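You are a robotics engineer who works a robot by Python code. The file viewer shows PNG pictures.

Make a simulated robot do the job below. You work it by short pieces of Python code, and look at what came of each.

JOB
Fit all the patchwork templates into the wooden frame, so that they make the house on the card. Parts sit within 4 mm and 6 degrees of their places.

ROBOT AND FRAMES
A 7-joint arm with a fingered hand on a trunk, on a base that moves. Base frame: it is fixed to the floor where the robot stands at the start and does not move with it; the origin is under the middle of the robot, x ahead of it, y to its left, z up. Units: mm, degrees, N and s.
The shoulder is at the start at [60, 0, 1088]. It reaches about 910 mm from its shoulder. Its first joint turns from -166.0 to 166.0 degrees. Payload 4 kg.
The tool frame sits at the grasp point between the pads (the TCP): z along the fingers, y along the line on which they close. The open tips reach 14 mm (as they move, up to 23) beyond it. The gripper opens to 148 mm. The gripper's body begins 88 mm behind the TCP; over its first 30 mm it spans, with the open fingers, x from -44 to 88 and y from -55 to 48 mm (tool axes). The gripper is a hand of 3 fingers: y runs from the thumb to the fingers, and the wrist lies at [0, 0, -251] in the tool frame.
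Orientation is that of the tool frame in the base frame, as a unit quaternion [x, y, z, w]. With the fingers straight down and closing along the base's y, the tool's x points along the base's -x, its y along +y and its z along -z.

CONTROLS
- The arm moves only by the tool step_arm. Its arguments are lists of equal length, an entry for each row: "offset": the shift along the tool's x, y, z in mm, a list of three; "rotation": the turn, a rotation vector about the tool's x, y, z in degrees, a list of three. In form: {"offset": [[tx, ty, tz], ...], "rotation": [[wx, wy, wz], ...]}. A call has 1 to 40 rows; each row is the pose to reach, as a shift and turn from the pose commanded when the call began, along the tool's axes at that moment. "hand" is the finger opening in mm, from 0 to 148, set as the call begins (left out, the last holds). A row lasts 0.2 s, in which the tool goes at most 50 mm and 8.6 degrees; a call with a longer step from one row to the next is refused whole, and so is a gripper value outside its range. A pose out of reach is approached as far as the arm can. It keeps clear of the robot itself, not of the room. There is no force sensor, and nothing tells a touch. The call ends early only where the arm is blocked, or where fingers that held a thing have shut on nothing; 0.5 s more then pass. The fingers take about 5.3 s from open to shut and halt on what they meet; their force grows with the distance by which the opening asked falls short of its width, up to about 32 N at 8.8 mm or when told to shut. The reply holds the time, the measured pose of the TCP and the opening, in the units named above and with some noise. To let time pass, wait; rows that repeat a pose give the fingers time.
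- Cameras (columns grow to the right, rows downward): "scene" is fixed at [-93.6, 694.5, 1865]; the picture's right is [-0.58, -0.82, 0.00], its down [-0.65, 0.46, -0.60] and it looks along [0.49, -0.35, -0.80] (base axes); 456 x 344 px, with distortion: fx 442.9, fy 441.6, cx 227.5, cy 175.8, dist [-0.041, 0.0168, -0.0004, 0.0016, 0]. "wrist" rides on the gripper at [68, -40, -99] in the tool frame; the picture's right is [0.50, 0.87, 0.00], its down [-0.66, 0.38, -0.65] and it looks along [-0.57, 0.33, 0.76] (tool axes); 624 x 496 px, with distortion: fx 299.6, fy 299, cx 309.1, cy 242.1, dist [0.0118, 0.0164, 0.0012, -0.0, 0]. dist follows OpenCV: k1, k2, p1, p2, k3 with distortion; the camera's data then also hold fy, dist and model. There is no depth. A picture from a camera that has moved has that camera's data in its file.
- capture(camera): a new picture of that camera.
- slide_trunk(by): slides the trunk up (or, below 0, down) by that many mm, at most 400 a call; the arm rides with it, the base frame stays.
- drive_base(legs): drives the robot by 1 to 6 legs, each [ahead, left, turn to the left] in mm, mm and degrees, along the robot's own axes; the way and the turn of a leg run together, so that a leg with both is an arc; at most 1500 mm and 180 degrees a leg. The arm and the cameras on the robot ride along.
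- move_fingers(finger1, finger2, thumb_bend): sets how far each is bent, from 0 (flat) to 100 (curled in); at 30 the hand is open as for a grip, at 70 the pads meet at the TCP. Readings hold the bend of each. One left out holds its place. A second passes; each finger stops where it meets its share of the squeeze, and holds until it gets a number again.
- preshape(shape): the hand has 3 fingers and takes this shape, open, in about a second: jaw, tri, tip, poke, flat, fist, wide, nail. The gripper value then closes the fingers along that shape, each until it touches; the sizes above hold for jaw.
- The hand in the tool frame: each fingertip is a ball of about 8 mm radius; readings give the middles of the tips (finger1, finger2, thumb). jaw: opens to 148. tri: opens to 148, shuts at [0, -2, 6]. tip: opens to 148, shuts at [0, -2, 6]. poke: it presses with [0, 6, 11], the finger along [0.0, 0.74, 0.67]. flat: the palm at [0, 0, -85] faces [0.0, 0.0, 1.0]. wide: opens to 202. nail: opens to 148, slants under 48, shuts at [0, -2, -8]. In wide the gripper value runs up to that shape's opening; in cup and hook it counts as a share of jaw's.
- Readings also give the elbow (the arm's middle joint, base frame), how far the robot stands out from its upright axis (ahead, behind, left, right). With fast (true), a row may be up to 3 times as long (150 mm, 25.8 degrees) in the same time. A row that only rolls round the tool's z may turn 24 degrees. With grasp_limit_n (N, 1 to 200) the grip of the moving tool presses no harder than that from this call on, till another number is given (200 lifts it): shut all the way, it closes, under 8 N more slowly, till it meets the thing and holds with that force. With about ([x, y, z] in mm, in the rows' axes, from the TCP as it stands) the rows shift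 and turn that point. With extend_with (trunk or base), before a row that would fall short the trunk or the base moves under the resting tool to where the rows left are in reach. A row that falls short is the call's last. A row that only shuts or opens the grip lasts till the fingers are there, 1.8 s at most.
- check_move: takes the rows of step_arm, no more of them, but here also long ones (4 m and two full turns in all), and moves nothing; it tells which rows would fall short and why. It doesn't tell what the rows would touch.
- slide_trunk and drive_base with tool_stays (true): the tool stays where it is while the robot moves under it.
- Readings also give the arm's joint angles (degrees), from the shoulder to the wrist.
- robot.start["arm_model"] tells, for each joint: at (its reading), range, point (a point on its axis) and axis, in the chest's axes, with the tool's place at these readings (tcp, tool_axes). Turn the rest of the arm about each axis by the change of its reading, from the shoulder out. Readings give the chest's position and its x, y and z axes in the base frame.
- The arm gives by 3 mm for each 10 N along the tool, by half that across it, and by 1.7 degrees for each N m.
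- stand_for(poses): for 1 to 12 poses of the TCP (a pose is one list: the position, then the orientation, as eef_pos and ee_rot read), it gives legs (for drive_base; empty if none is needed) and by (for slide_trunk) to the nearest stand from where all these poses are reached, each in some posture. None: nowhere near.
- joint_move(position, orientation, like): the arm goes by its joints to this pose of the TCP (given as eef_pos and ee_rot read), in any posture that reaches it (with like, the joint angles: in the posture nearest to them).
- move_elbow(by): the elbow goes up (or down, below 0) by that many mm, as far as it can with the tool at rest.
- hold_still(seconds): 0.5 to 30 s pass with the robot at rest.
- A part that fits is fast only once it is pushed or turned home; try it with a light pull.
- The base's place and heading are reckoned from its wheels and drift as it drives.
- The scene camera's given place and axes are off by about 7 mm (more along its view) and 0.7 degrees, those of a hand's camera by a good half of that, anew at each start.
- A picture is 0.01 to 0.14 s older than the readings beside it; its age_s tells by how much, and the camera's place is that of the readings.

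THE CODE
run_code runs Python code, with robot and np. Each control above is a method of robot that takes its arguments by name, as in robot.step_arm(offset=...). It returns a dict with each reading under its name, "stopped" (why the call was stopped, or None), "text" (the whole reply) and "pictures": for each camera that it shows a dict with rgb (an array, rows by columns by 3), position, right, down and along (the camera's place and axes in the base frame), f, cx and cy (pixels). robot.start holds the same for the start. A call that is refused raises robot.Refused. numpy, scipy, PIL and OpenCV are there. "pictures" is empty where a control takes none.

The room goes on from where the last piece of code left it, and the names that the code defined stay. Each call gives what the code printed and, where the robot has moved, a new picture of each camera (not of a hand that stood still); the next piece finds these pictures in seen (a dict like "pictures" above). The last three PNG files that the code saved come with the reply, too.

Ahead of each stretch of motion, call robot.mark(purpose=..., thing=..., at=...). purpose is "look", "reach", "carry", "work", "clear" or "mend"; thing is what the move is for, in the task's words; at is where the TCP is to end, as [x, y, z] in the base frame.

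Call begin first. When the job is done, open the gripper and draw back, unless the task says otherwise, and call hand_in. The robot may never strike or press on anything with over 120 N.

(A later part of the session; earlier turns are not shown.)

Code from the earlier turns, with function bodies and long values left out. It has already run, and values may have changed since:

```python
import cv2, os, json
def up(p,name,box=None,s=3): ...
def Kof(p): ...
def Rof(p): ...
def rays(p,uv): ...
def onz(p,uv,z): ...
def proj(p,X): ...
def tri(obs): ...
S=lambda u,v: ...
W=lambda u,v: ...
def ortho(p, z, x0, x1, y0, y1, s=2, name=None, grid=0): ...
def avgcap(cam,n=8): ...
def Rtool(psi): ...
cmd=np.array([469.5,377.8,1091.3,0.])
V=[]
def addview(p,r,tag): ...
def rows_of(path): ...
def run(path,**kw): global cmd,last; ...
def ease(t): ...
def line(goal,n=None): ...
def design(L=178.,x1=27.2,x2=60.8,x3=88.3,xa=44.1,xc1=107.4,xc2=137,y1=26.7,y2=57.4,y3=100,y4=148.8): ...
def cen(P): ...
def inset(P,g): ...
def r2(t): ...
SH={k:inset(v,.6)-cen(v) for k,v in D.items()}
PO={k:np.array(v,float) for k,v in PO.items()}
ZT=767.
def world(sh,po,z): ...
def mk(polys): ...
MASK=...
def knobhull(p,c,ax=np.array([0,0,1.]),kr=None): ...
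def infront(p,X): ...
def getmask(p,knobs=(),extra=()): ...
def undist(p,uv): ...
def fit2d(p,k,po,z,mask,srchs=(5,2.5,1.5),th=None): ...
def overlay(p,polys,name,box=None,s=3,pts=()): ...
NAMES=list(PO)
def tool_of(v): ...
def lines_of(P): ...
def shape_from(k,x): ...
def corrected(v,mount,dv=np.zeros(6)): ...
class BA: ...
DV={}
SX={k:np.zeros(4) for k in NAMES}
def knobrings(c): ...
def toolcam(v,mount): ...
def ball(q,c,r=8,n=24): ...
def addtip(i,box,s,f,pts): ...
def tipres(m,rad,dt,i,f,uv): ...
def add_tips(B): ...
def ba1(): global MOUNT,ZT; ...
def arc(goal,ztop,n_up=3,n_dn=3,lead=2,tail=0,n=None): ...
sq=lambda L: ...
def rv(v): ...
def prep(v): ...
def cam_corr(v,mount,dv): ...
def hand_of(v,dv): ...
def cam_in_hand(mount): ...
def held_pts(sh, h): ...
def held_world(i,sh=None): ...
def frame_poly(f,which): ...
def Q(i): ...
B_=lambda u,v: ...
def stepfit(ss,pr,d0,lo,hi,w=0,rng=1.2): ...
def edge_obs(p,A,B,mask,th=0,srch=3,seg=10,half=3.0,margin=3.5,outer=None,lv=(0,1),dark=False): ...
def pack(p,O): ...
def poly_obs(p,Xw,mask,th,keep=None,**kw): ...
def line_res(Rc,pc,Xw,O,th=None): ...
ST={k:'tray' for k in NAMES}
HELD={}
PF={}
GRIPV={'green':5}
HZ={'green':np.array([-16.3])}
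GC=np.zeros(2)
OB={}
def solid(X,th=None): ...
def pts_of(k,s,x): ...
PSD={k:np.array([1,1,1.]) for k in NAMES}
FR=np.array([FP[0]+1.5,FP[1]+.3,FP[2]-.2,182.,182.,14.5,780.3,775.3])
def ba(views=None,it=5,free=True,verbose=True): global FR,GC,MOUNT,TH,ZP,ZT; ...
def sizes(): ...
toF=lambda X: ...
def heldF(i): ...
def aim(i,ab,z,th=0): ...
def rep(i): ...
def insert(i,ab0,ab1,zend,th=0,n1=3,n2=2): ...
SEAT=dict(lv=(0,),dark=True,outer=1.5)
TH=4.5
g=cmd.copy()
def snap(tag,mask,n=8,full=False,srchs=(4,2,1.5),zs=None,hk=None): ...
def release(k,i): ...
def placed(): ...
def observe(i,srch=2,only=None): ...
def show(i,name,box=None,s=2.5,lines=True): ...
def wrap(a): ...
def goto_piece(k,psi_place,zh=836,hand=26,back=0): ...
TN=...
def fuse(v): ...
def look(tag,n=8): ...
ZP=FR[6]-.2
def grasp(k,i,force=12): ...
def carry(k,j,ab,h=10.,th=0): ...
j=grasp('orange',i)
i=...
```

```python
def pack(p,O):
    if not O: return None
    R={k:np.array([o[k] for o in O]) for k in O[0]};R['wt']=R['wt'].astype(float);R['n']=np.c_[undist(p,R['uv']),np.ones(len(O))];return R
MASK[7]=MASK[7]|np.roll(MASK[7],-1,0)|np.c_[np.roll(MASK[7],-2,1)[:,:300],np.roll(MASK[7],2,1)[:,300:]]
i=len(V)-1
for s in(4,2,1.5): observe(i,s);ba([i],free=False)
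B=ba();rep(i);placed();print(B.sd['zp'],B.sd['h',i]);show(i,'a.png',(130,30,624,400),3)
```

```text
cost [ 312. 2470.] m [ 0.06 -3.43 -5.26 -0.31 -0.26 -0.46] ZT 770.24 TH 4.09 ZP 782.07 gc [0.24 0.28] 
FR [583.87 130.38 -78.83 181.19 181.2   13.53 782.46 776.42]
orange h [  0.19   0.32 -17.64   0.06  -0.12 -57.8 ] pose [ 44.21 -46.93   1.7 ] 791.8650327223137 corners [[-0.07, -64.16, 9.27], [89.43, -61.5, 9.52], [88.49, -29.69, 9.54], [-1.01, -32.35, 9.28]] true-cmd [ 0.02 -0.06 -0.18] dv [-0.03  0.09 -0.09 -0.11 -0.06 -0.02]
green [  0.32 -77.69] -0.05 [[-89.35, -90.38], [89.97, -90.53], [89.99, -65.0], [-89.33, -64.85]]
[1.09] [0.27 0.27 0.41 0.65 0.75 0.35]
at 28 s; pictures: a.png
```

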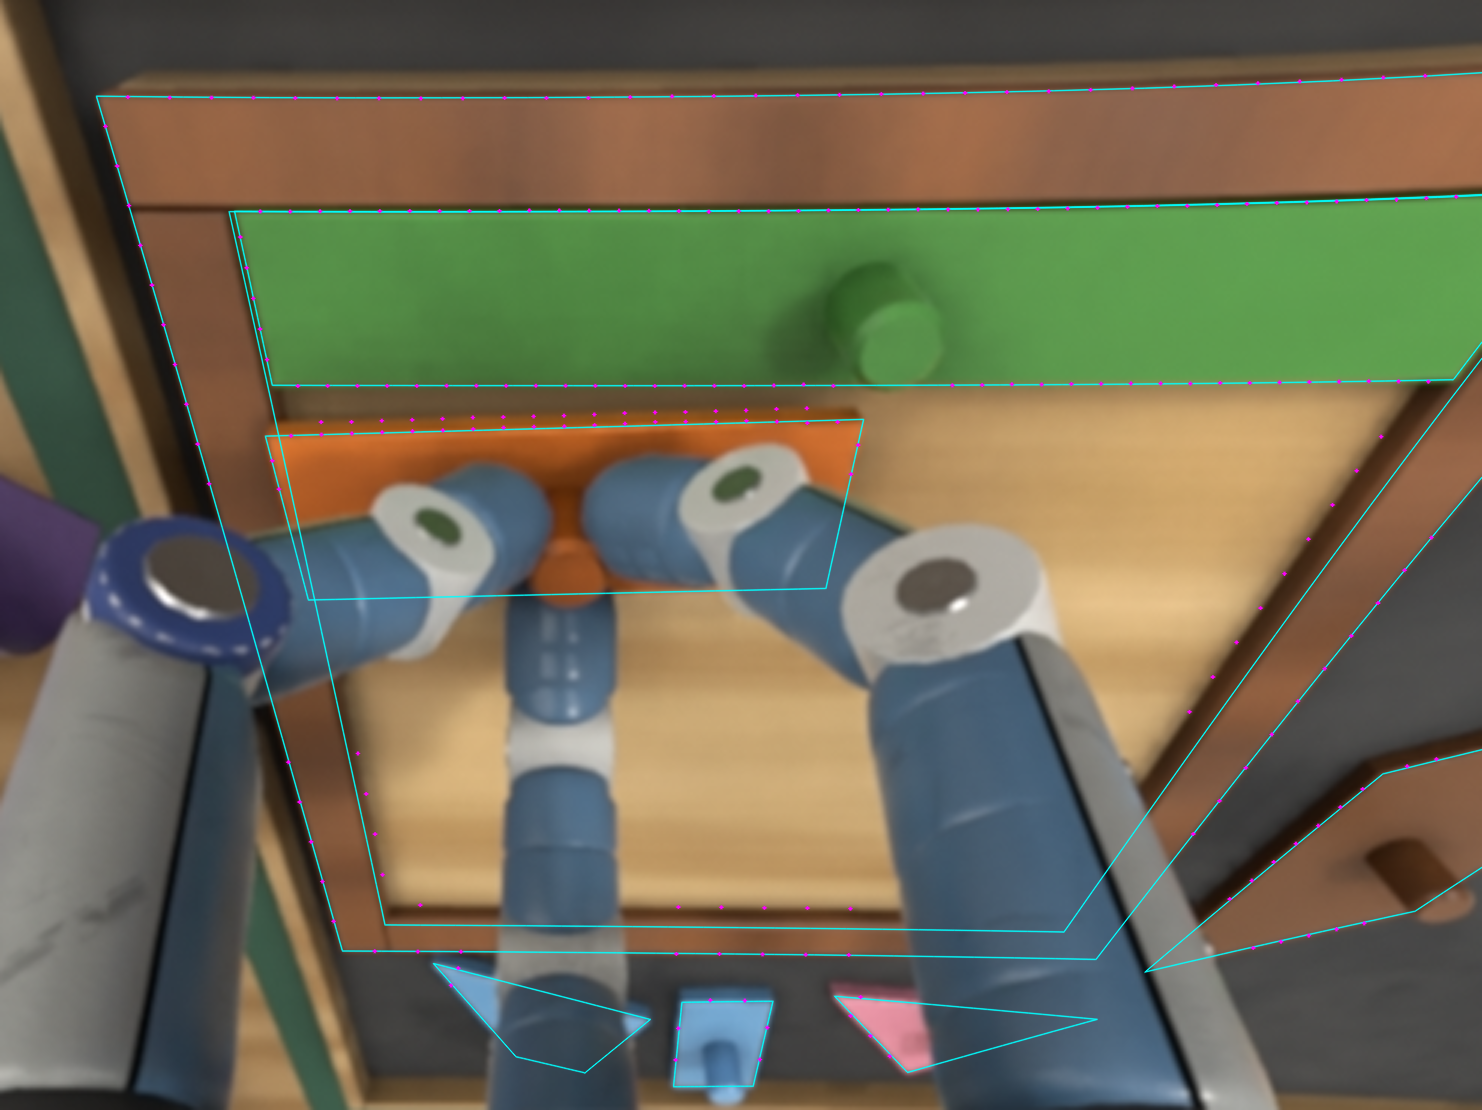

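```python
r=insert(i,[44.5,-47.8],[45.8,-49.2],FR[6]-.1)
i=snap('orange_in',7,zs=.2,hk=SEAT,srchs=(2,1.5));rep(i);placed();show(i,'a.png',(130,50,500,300),4);up(V[i],'b.png',(130,50,500,300),4)
```

```text
t 29.8 stopped None cmd [544.17  75.78 800.18 -21.36] err [0.13 0.52 0.52] [-0.11  0.02 -0.07] w 9.4 j [9.4, 39.1, -13.7, 117.2, 19.9, 25.8, -106.8]
orange h [  0.15   0.37 -17.71   0.4    0.01 -56.86] pose [ 45.7  -49.25   0.62] 783.1351189103451 corners [[1.11, -65.64, 0.77], [90.64, -64.67, 0.52], [90.3, -32.85, 0.57], [0.76, -33.82, 0.83]] true-cmd [-0.04 -0.09  0.66] dv [-0.44 -0.17 -0.44 -0.07 -0.08  0.04]
green [  0.34 -77.6 ] -0.01 [[-89.33, -90.35], [89.99, -90.38], [90.0, -64.85], [-89.32, -64.81]]
at 30 s; pictures: scene, wrist, a.png, b.png
```

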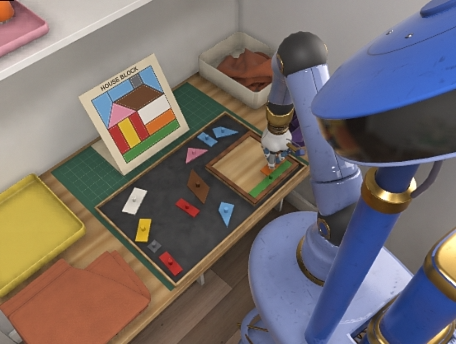

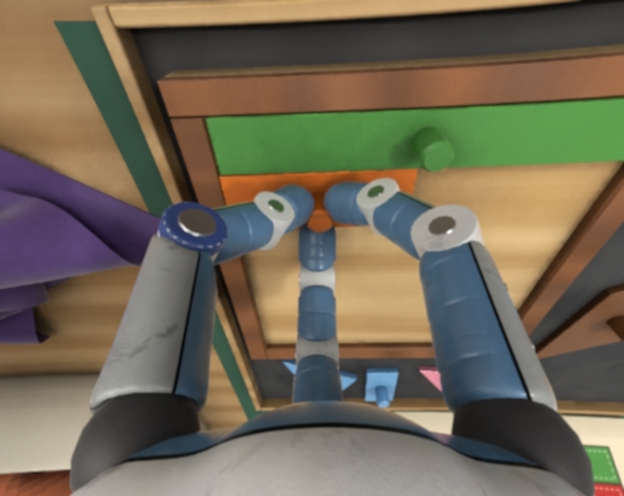

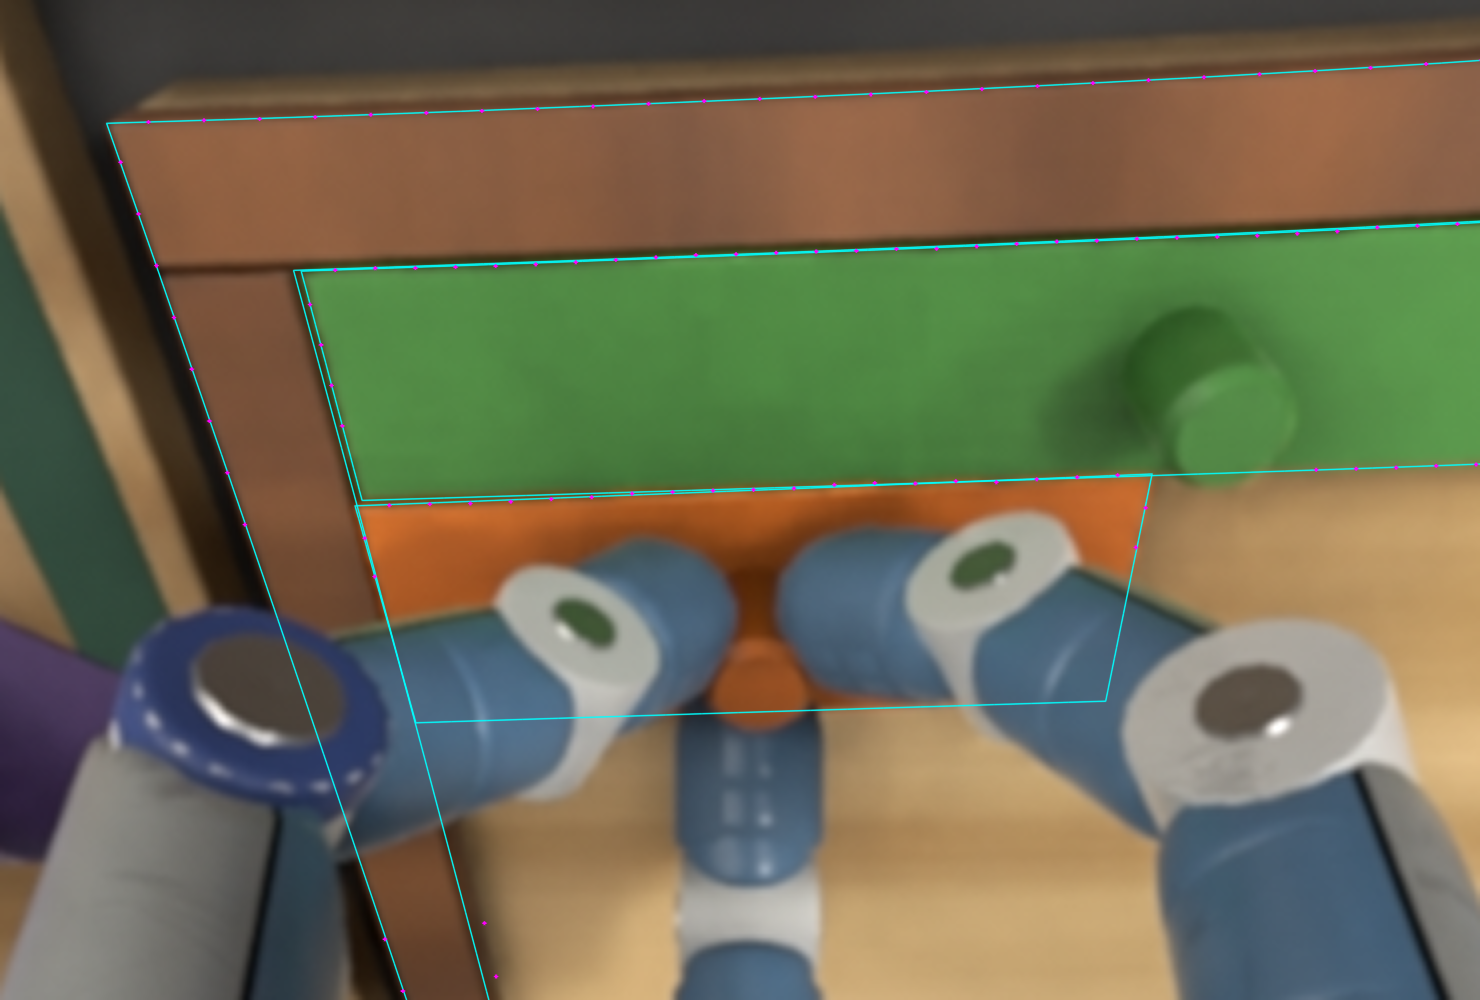

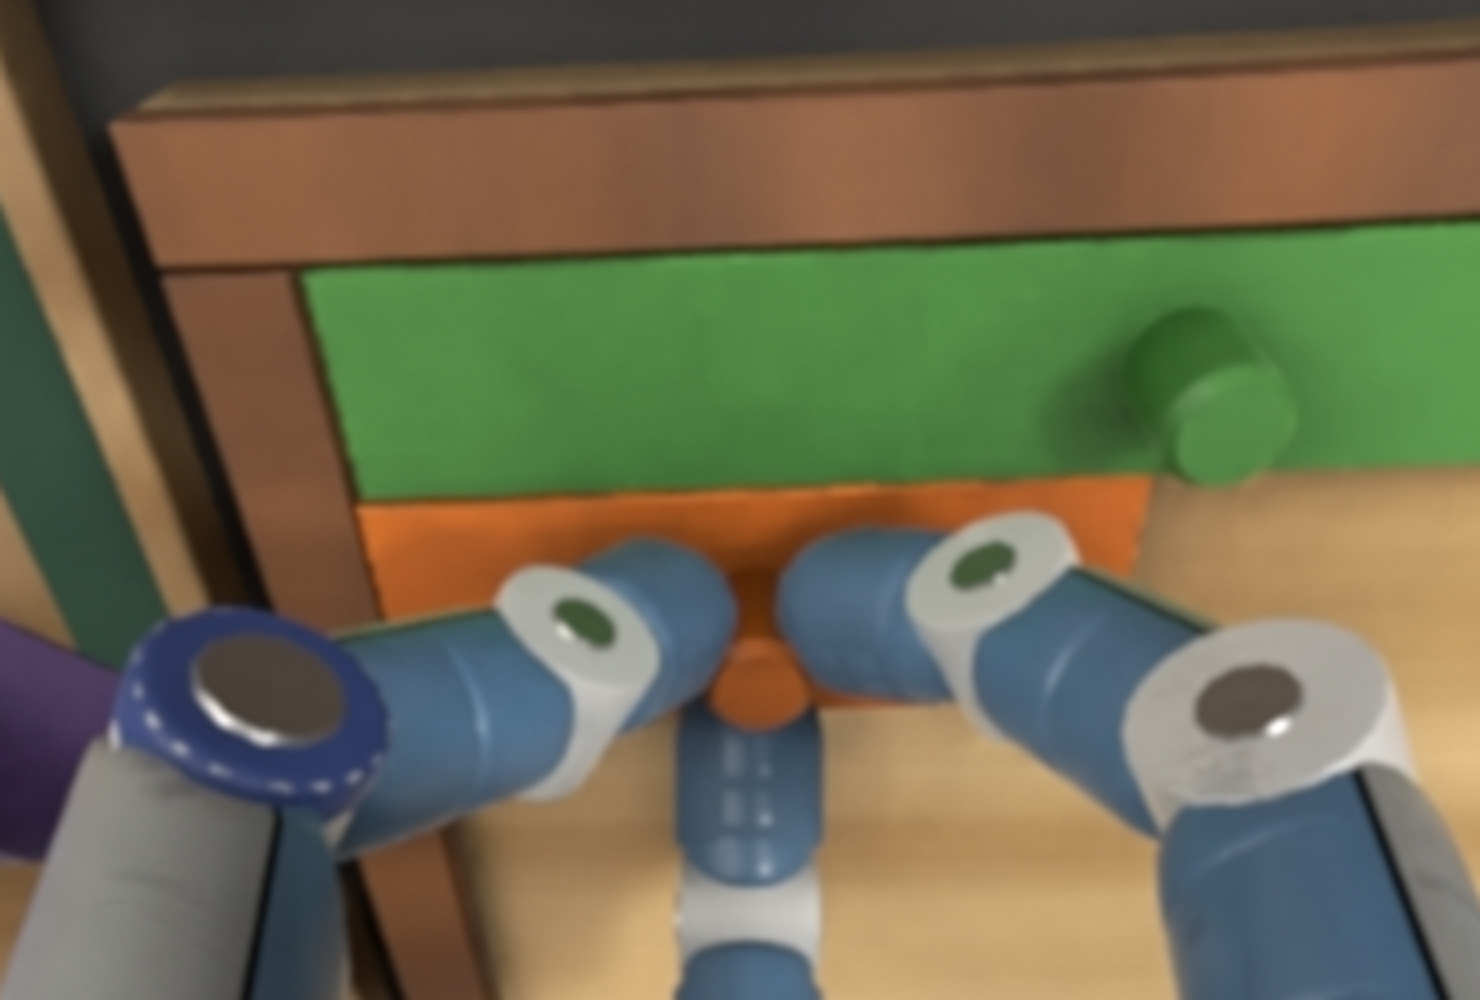

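```python
def release(k,i,hand=21):
    robot.mark(purpose='clear',thing=TN[k],at=[cmd[0],cmd[1],cmd[2]])
    r=run([cmd.copy()],hand=hand)
    (a,b,t),z=heldF(i);s=(k,len(V));ST[k]=s;PF[s]=np.r_[FR[:2]+r2(FR[2])@[a,b],FR[2]+t]
    # neighbours may have been nudged: give them a fresh pose
    for n in NAMES:
        if n!=k and isinstance(ST[n],tuple):
            s2=(n,len(V));PF[s2]=PF[ST[n]].copy();ST[n]=s2;PSD[s2]=[.4,.4,.4]
    p,_=avgcap('wrist',4);up(p,'rel.png',(110,50,530,320),3)
def goto_piece(k,psi_place,zh=836,hand=22):
    psi=psi_place-wrap(FR[2]-PO[k][2]);xy=PO[k][:2]-r2(psi)@GC
    robot.mark(purpose='reach',thing=TN[k],at=[xy[0],xy[1],ZT+17])
    kw={} if last['width']>19 else dict(hand=hand)
    run(arc([xy[0],xy[1],zh,psi],842,n_up=4,n_dn=3,lead=1.7),**kw)
    PSD[k]=np.array([2,2,2.]);i=snap(k+'_hover',22,srchs=(4,2),full=True);observe(i,1.5);ba(it=4,verbose=False)
    print(k,PO[k],np.ptp(SH[k],axis=0),SX[k],'true-cmd',hand_of(V[i],DV[i])[1]-cmd[:3]);return i
release('orange',i)
i=goto_piece('white',-19);show(i,'a.png',(0,0,624,400),2.5)
```

```text
t 31.3 stopped None cmd [544.17  75.78 800.18 -21.36] err [0.23 0.42 0.62] [-0.13 -0.09 -0.07] w 21.4 j [9.4, 39.1, -13.7, 117.2, 19.9, 25.8, -106.7]
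t 35.3 stopped None cmd [683.09 493.97 836.     7.38] err [ 0.41 -0.57 -2.  ] [-0.36  0.21  0.07] w 21.5 j [-33.8, 57.0, -10.7, 68.7, 10.7, 55.5, -75.6]
cost [ 343. 2734.] m [ 0.13 -3.41 -5.28 -0.31 -0.29 -0.44] ZT 770.31 TH 4.09 ZP 781.92 gc [0.19 0.28] 
FR [583.88 130.33 -78.85 181.15 181.16  13.55 782.55 776.52]
white [683.58 494.14 -52.45] [89.28 41.59] [0.78 0.19 0.   0.  ] true-cmd [-0.1  -0.24 -1.24]
at 35 s; pictures: scene, wrist, rel.png, a.png
```

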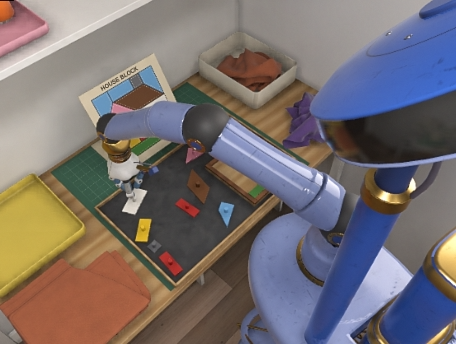

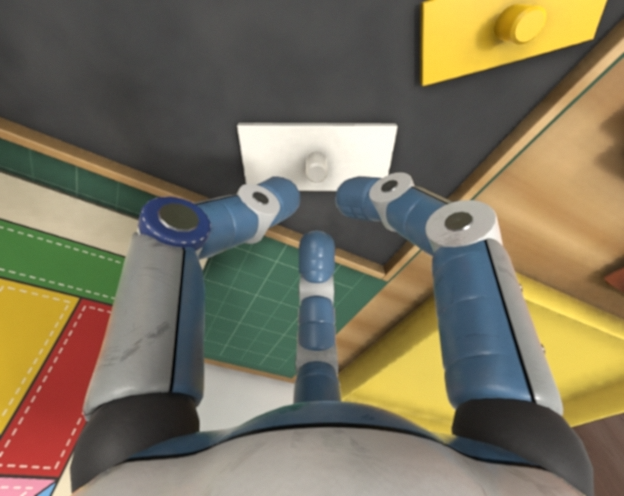

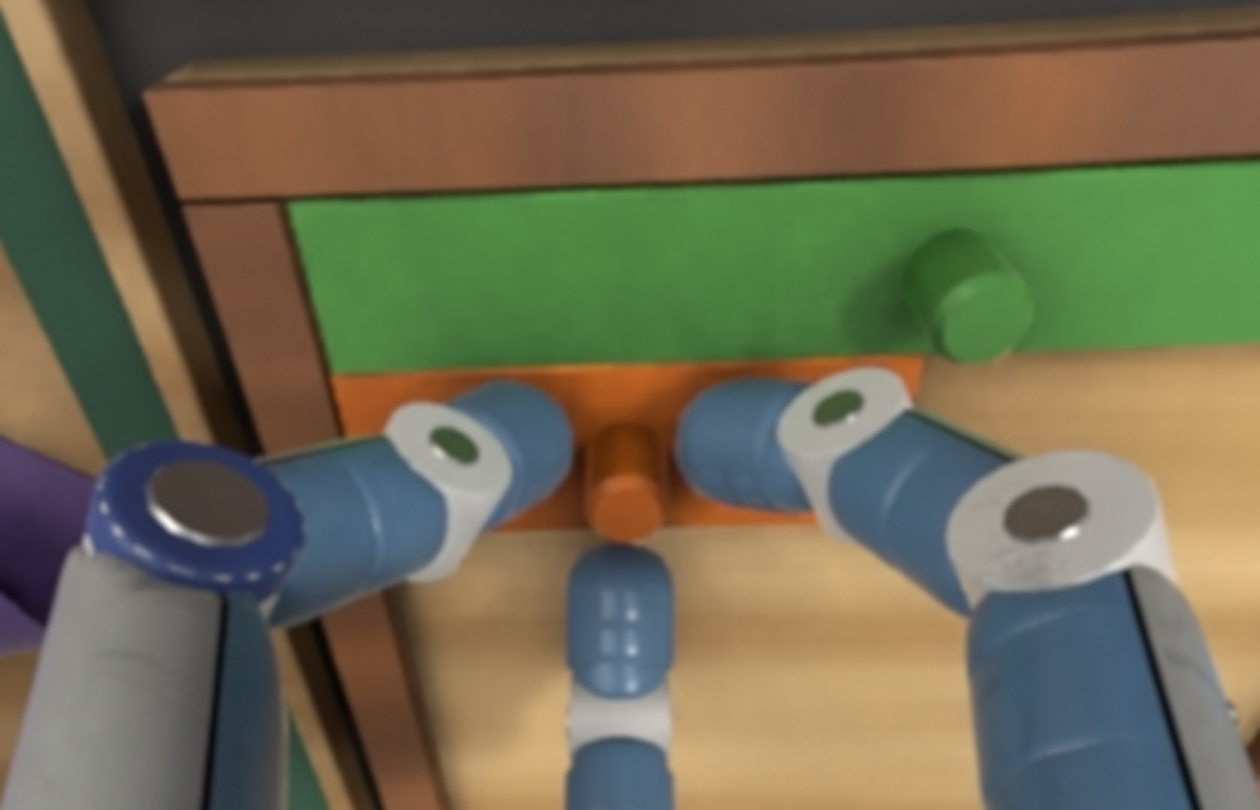

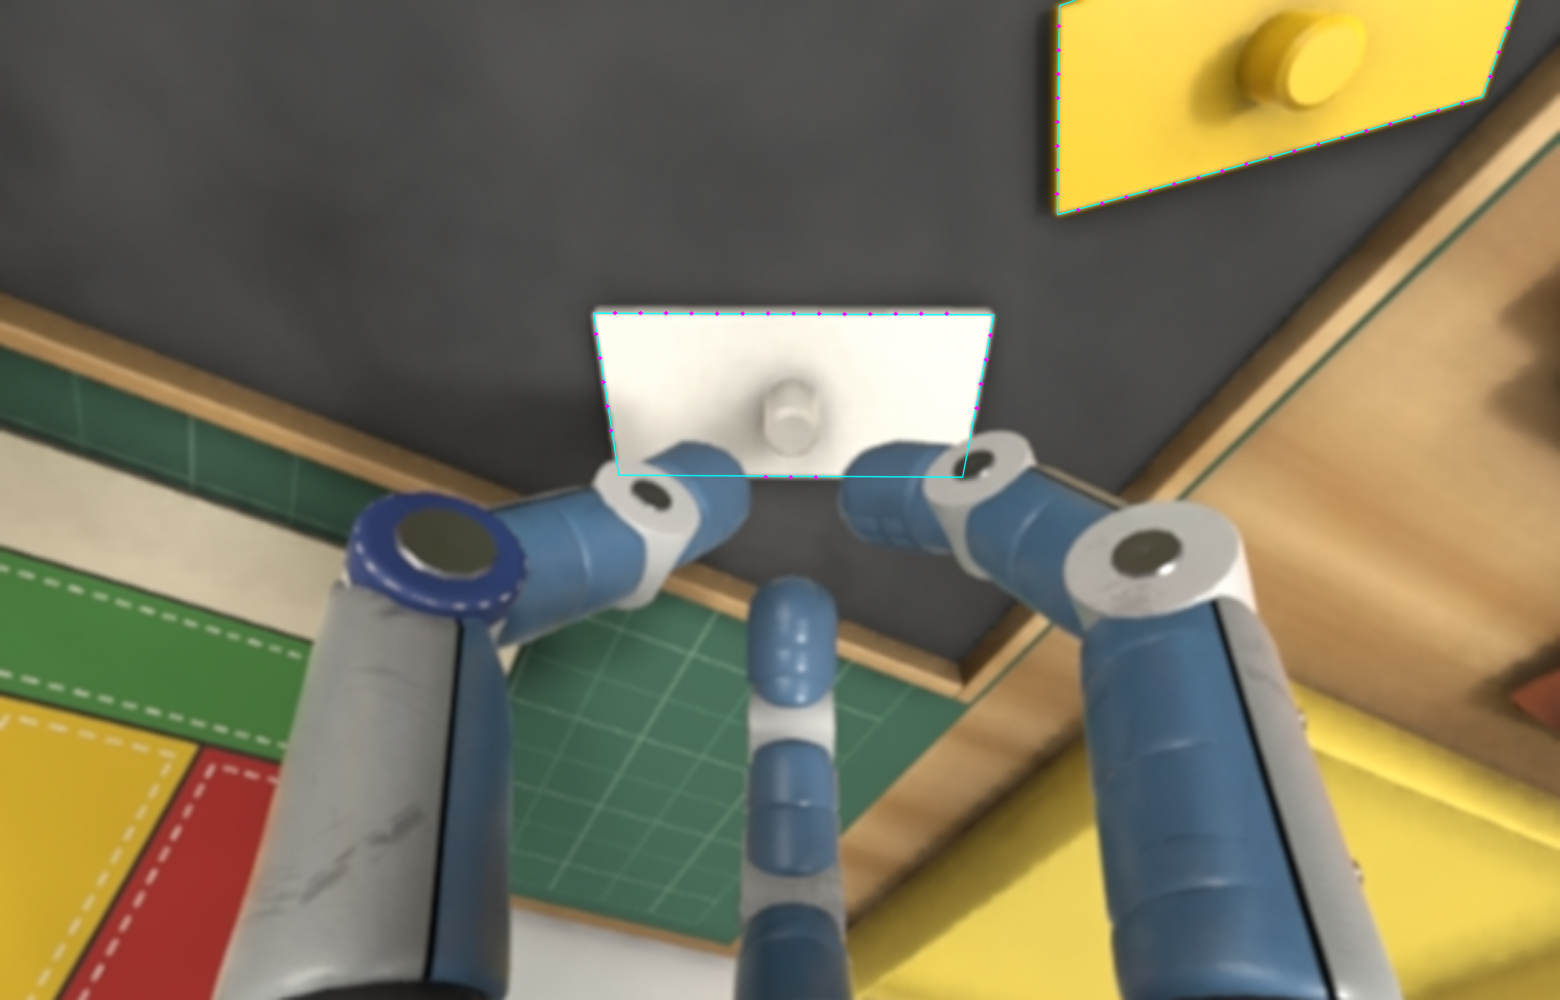

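```python
def carry(k,j,ab,h=10.,th=0,ff=1.2):
    hh=HELD[j][1];psi=cmd[3]+wrap(FR[2]+th-hh[5]-cmd[3])-ff;xy=FR[:2]+r2(FR[2])@ab-r2(psi)@GC
    robot.mark(purpose='carry',thing=TN[k],at=[xy[0],xy[1],FR[6]-hh[2]])
    run(arc([xy[0],xy[1],FR[6]+h-hh[2],psi],840,n_up=4,n_dn=4,lead=2,tail=2.2))
    i=snap(k+'_over',7,full=True);rep(i);return i
j=grasp('white',i)
if 4<last['width']<11:
    i=carry('white',j,[45.9-1.5,-33.2+20.8+1.5]);placed();show(i,'a.png',(130,0,624,370),3)
```

```text
t 36.6 stopped None cmd [683.49 494.01 788.38   7.38] err [-1.19 -0.41 -1.58] [-0.24  0.21  0.07] w 21.5 j [-33.2, 61.9, -9.6, 67.9, 10.8, 51.2, -75.6]
t 37.9 stopped None cmd [683.49 494.01 788.38   7.38] err [-1.09 -0.51 -1.58] [-0.24  0.21  0.07] w 8.0 j [-33.2, 61.9, -9.6, 68.0, 10.8, 51.2, -75.6]
grip [  0.72   0.78 -16.64   0.28  -0.22 -59.67] shift [-0.06  0.7 ] true-cmd [-0.56 -0.01 -1.39]
t 42.2 stopped None cmd [581.49  84.46 809.18 -20.39] err [-0.09 -0.26 -0.78] [-0.07  0.25  0.35] w 9.1 j [6.2, 41.3, -14.7, 110.0, 18.5, 31.2, -103.3]
cost [ 395. 3082.] m [ 0.12 -3.42 -5.28 -0.3  -0.29 -0.44] ZT 770.42 TH 4.04 ZP 781.75 gc [0.24 0.35] 
FR [583.83 130.25 -78.86 181.05 181.06  13.58 782.63 776.63]
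white h [  0.87   0.68 -16.21   0.83  -2.04 -61.27] pose [44.32 -9.94 -2.46] 791.7513571106966 corners [[-1.0, -28.65, 8.2], [87.87, -32.47, 8.78], [89.63, 8.77, 10.04], [0.77, 12.58, 9.47]] true-cmd [-0.18  0.08 -1.21] dv [-0.39  0.41 -0.09 -0.05 -0.01  0.12]
green [  0.42 -77.65] -0.06 [[-89.24, -90.34], [90.06, -90.53], [90.09, -64.96], [-89.21, -64.76]]
orange [ 45.49 -49.  ] -0.06 [[0.7, -64.75], [90.26, -64.84], [90.29, -33.25], [0.73, -33.16]]
at 42 s; pictures: scene, wrist, a.png
```

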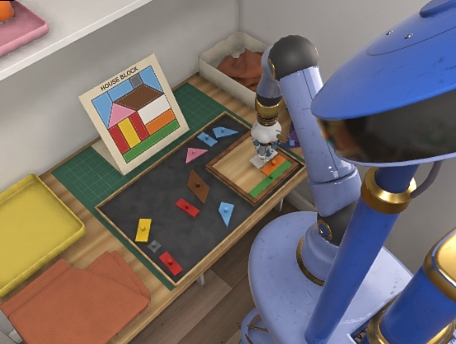

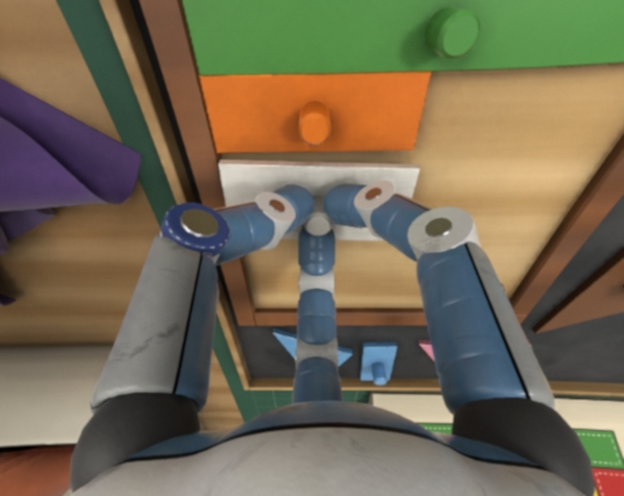

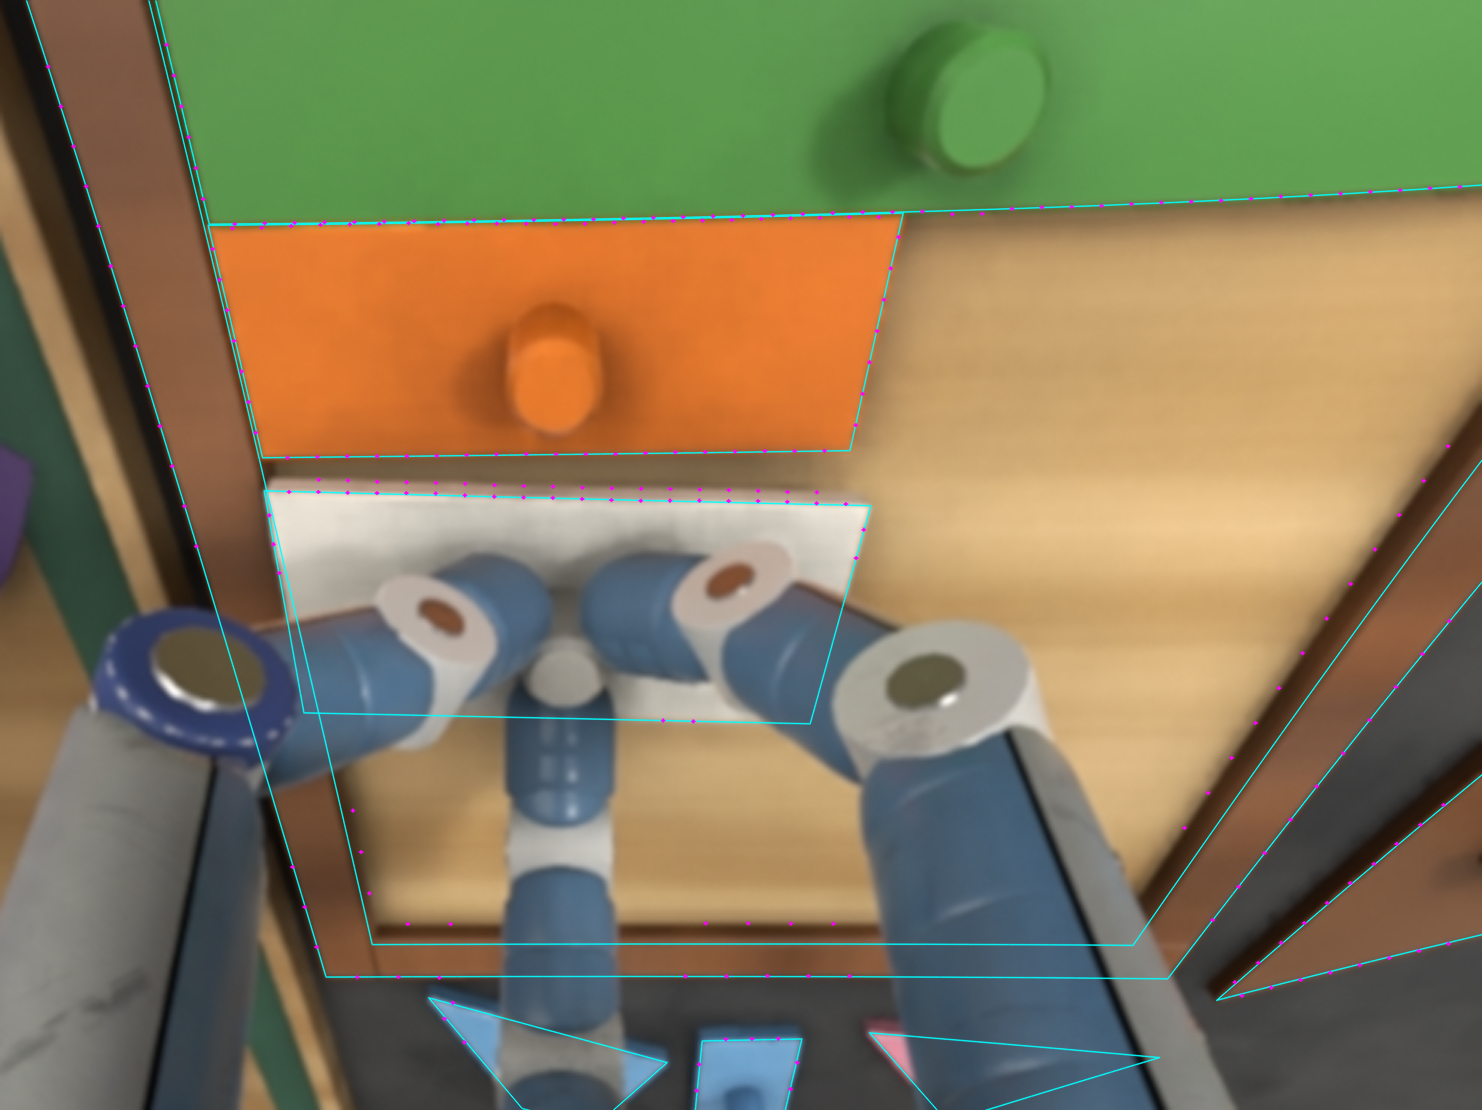

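```python
r=insert(i,[44.6,-11.0],[46.0,-12.6],FR[6]-.3)
i=snap('white_in',7,zs=.2,hk=SEAT,srchs=(2,1.5));rep(i);placed();up(V[i],'b.png',(130,30,500,300),4)
```

```text
t 43.5 stopped None cmd [579.21  82.3  799.76 -17.93] err [-1.41  0.6   1.14] [-0.1   0.13 -0.13] w 9.2 j [7.3, 42.1, -13.7, 110.2, 18.1, 30.0, -105.2]
white h [  0.79   0.67 -16.2    1.15  -1.95 -60.95] pose [ 45.62 -12.47  -0.14] 784.5415184386958 corners [[1.1, -32.99, 1.16], [90.05, -33.22, 1.28], [90.15, 8.05, 2.66], [1.2, 8.28, 2.55]] true-cmd [-0.05  0.36  0.98] dv [ 0.43 -0.12 -0.18 -0.05 -0.    0.05]
green [  0.41 -77.72] -0.05 [[-89.25, -90.43], [90.05, -90.58], [90.07, -65.0], [-89.23, -64.86]]
orange [ 45.52 -48.94] 0.02 [[0.75, -64.76], [90.3, -64.72], [90.29, -33.13], [0.74, -33.16]]
at 44 s; pictures: scene, wrist, b.png
```

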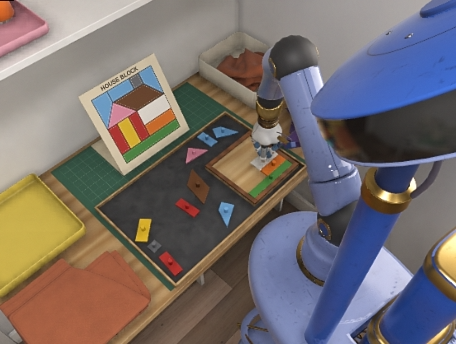

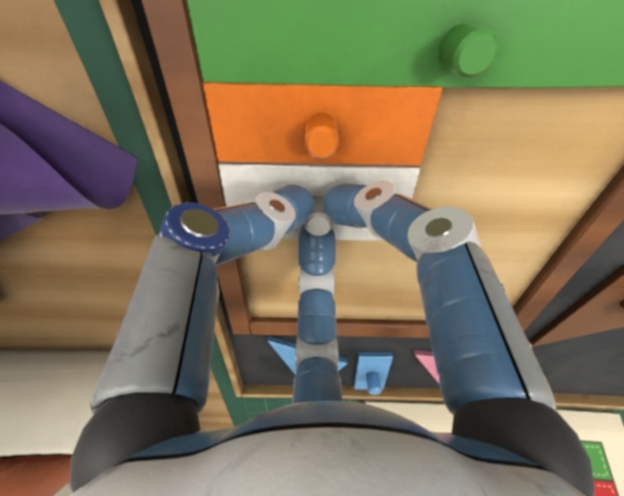

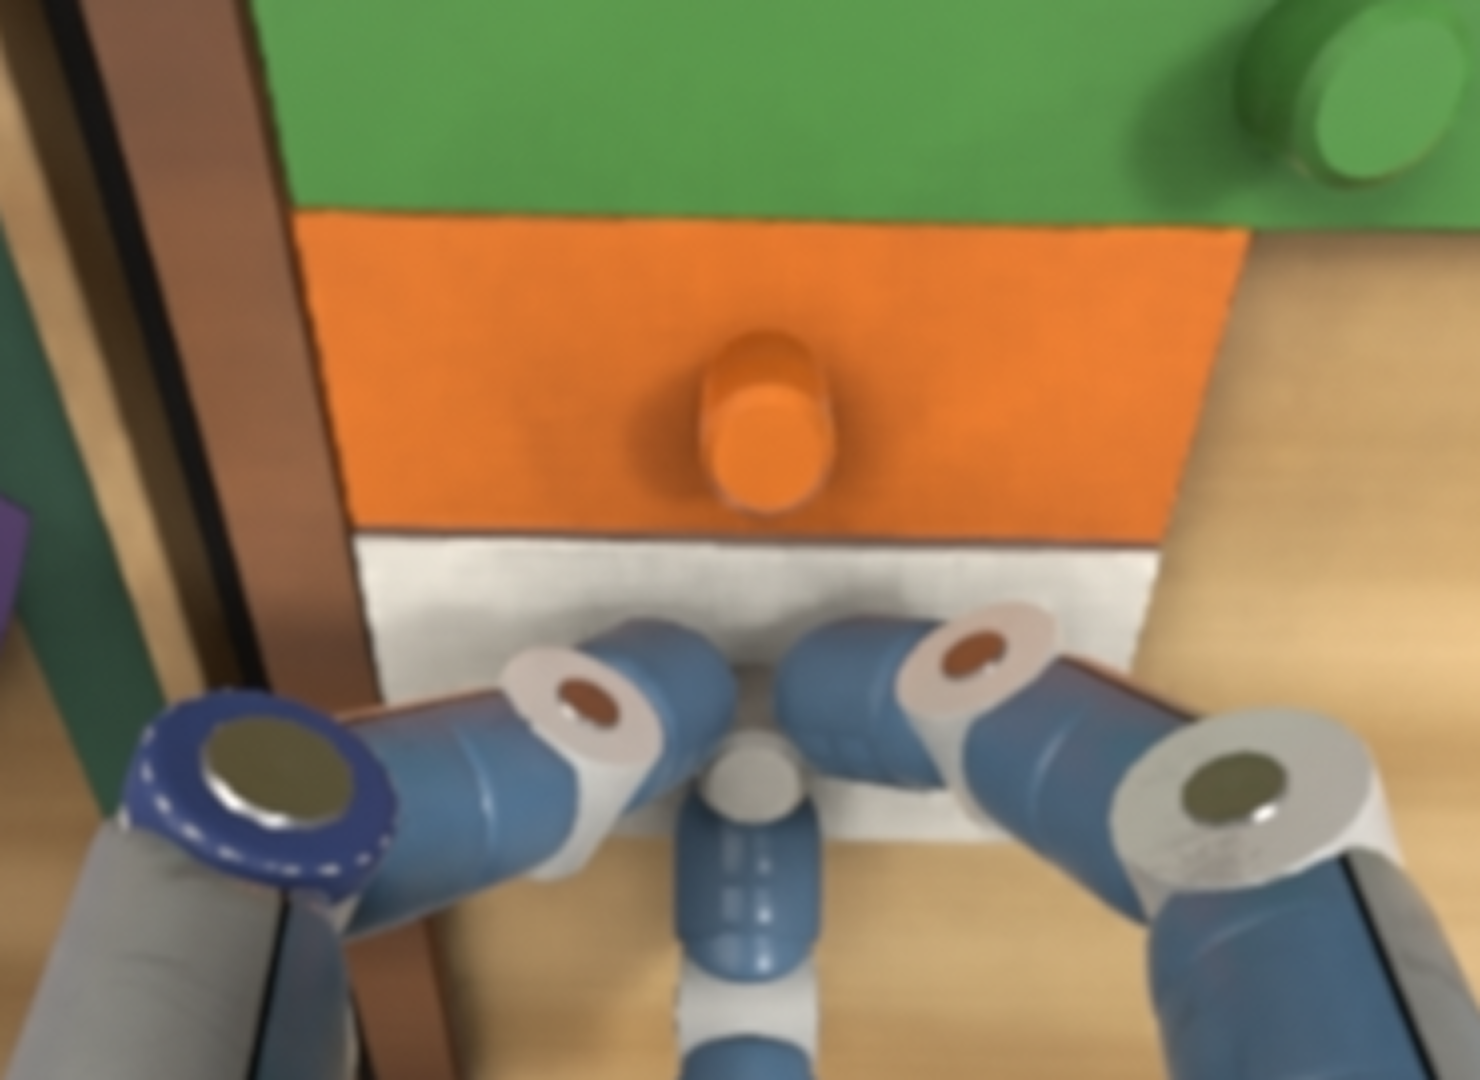

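```python
g=cmd.copy();g[2]-=2.3
r=run([g])
i=snap('white_home',7,zs=.3,hk=SEAT,srchs=(2,1.5));rep(i);placed();up(V[i],'b.png',(130,30,500,300),4)
```

```text
t 44.0 stopped None cmd [579.21  82.3  797.46 -17.93] err [-0.41 -0.9   2.34] [-0.1   0.13 -0.13] w 9.2 j [7.5, 42.3, -13.5, 110.1, 18.1, 29.8, -105.4]
white h [  0.89   0.86 -15.92   0.6   -0.43 -60.85] pose [ 45.72 -12.66  -0.03] 783.2682832420148 corners [[1.24, -33.28, 0.67], [90.18, -33.33, 0.37], [90.21, 7.96, 0.6], [1.26, 8.01, 0.91]] true-cmd [-0.09  0.08  1.73] dv [ 0.1   0.55 -0.47 -0.06 -0.02  0.07]
green [  0.41 -77.7 ] -0.11 [[-89.26, -90.32], [90.03, -90.66], [90.08, -65.08], [-89.21, -64.74]]
orange [ 45.49 -48.9 ] -0.0 [[0.71, -64.69], [90.26, -64.69], [90.27, -33.1], [0.71, -33.1]]
at 44 s; pictures: scene, wrist, b.png
```

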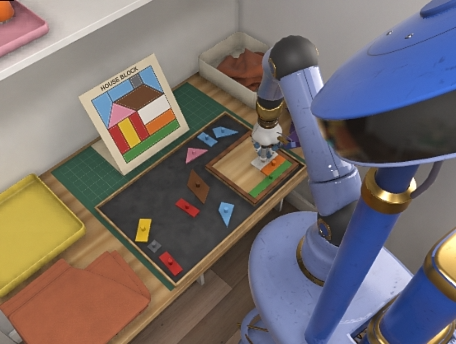

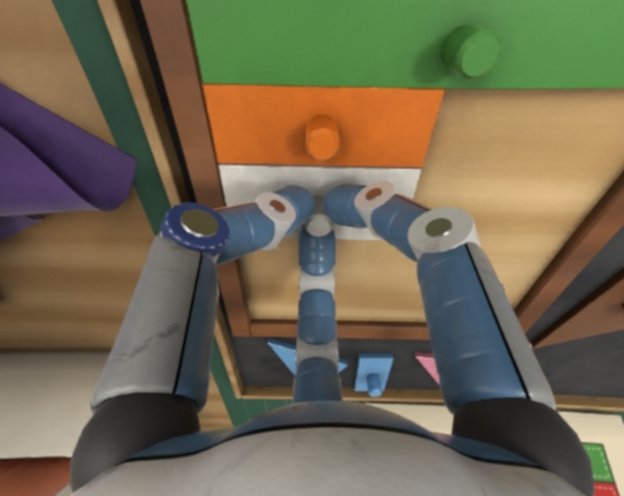

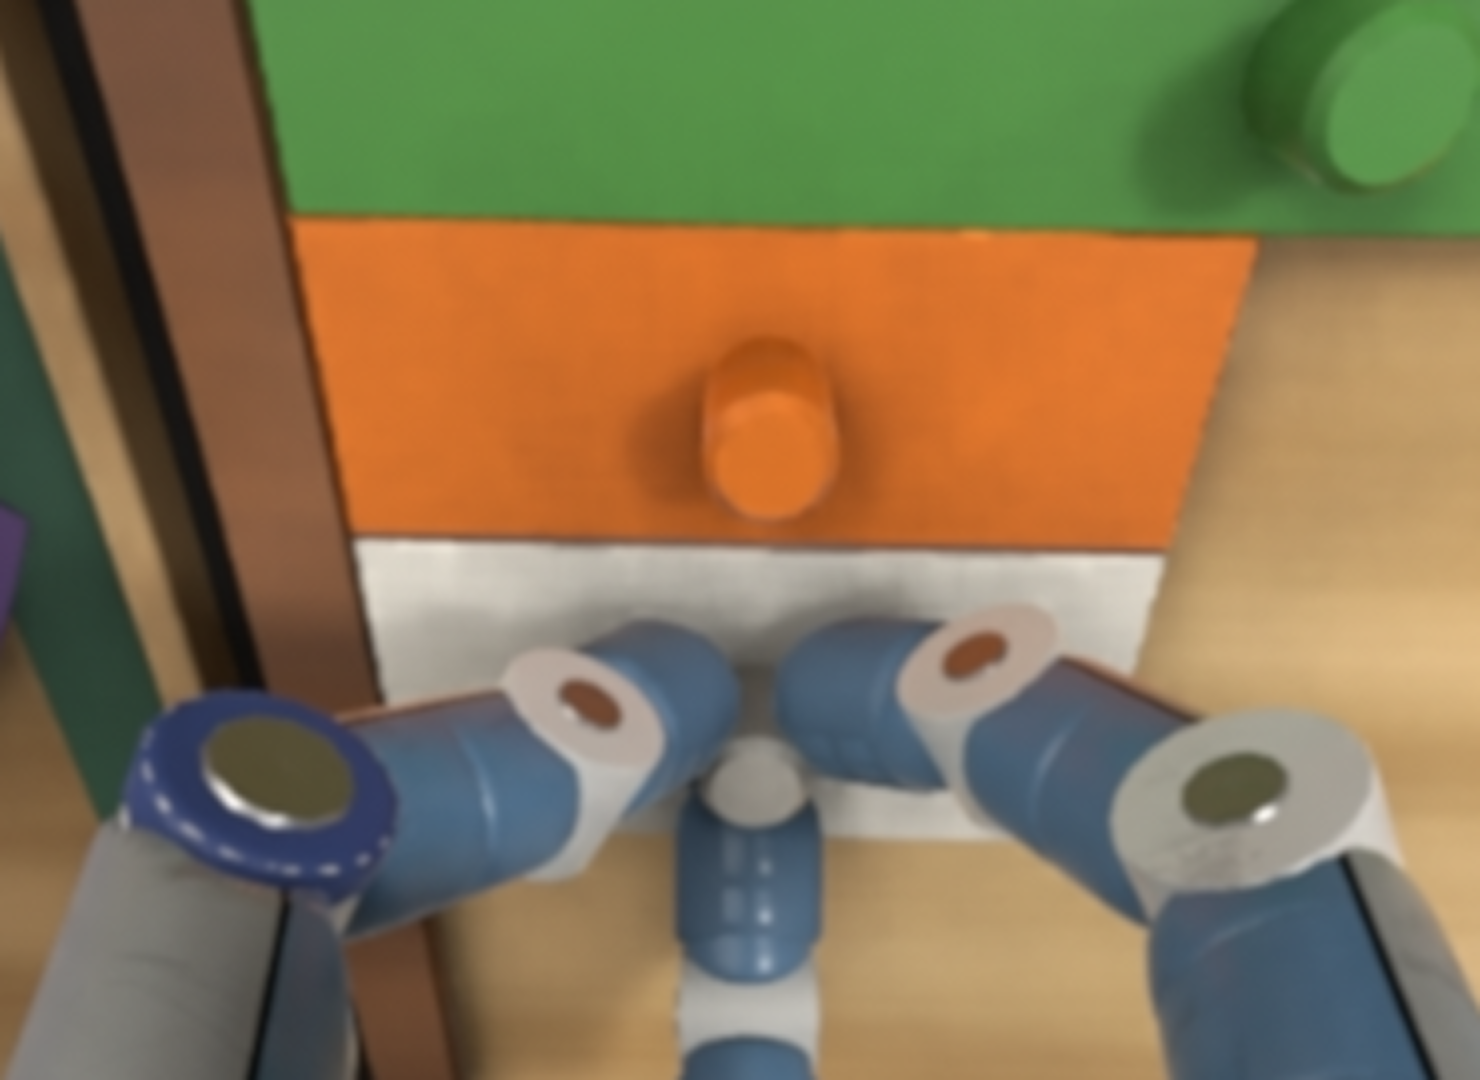

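```python
release('white',i)
i=goto_piece('redB',-19);show(i,'a.png',(0,0,624,400),2.5);sizes()
```

```text
t 45.5 stopped None cmd [579.21  82.3  797.46 -17.93] err [-0.21 -1.1   2.04] [-0.1   0.13 -0.13] w 20.8 j [7.5, 42.3, -13.5, 110.1, 18.1, 29.8, -105.3]
t 49.4 stopped None cmd [443.04 511.11 836.   -23.89] err [ 0.26 -1.51 -0.8 ] [ 0.09 -0.14  0.11] w 22.4 j [-61.6, 34.0, -18.1, 118.4, 20.0, 30.3, -37.3]
cost [ 473. 3577.] m [ 0.19 -3.43 -5.32 -0.3  -0.3  -0.44] ZT 770.57 TH 4.1 ZP 782.03 gc [0.24 0.35] 
FR [583.73 130.19 -78.89 180.95 180.95  13.62 782.75 776.79]
redB [443.57 511.23 -83.77] [27.27 73.14] [0.97 1.04 0.   0.  ] true-cmd [-0.27 -0.56 -0.53]
green [541.08 432.11   1.11] [179.22  25.57] [2.42 0.07 0.   0.  ] [0.04]
redA [571.38 377.43 -72.9 ] [27.21 73.16] [1.21 1.06 0.   0.  ] [0.3]
redB [443.57 511.23 -83.77] [27.27 73.14] [0.97 1.04 0.   0.  ] [0.28]
yellow [ 579.41  520.76 -128.42] [33.53 73.16] [1.13 1.06 0.   0.  ] [0.31]
white [683.49 493.57 -52.47] [88.71 41.14] [ 0.21 -0.26  0.    0.  ] [0.52]
orange [719.97 358.69 -63.18] [89.55 31.52] [1.05 2.02 0.   0.  ] [0.2]
gray [515.08 521.41 -75.51] [29.4  29.22] [1.   1.22 0.   0.  ] [0.2]
pink [736.61 248.82 -86.72] [88.1  48.75] [ 2.5   1.45 -0.12  0.  ] [0.47]
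brown [ 618.86  309.63 -177.56] [133.17  48.97] [ 0.94  1.37  1.58 -0.98] [0.29]
blueM [764.87 179.35  13.75] [64.52 29.13] [2.42 1.13 0.   0.  ] [0.28]
blueR [ 493.75  292.73 -140.58] [39.45 78.15] [-0.35  2.4   0.8   0.  ] [0.28]
blueL [762.2  117.8  -15.85] [46.82 78.58] [ 3.92  2.74 -1.18  0.  ] [0.41]
at 49 s; pictures: scene, wrist, rel.png, a.png
```

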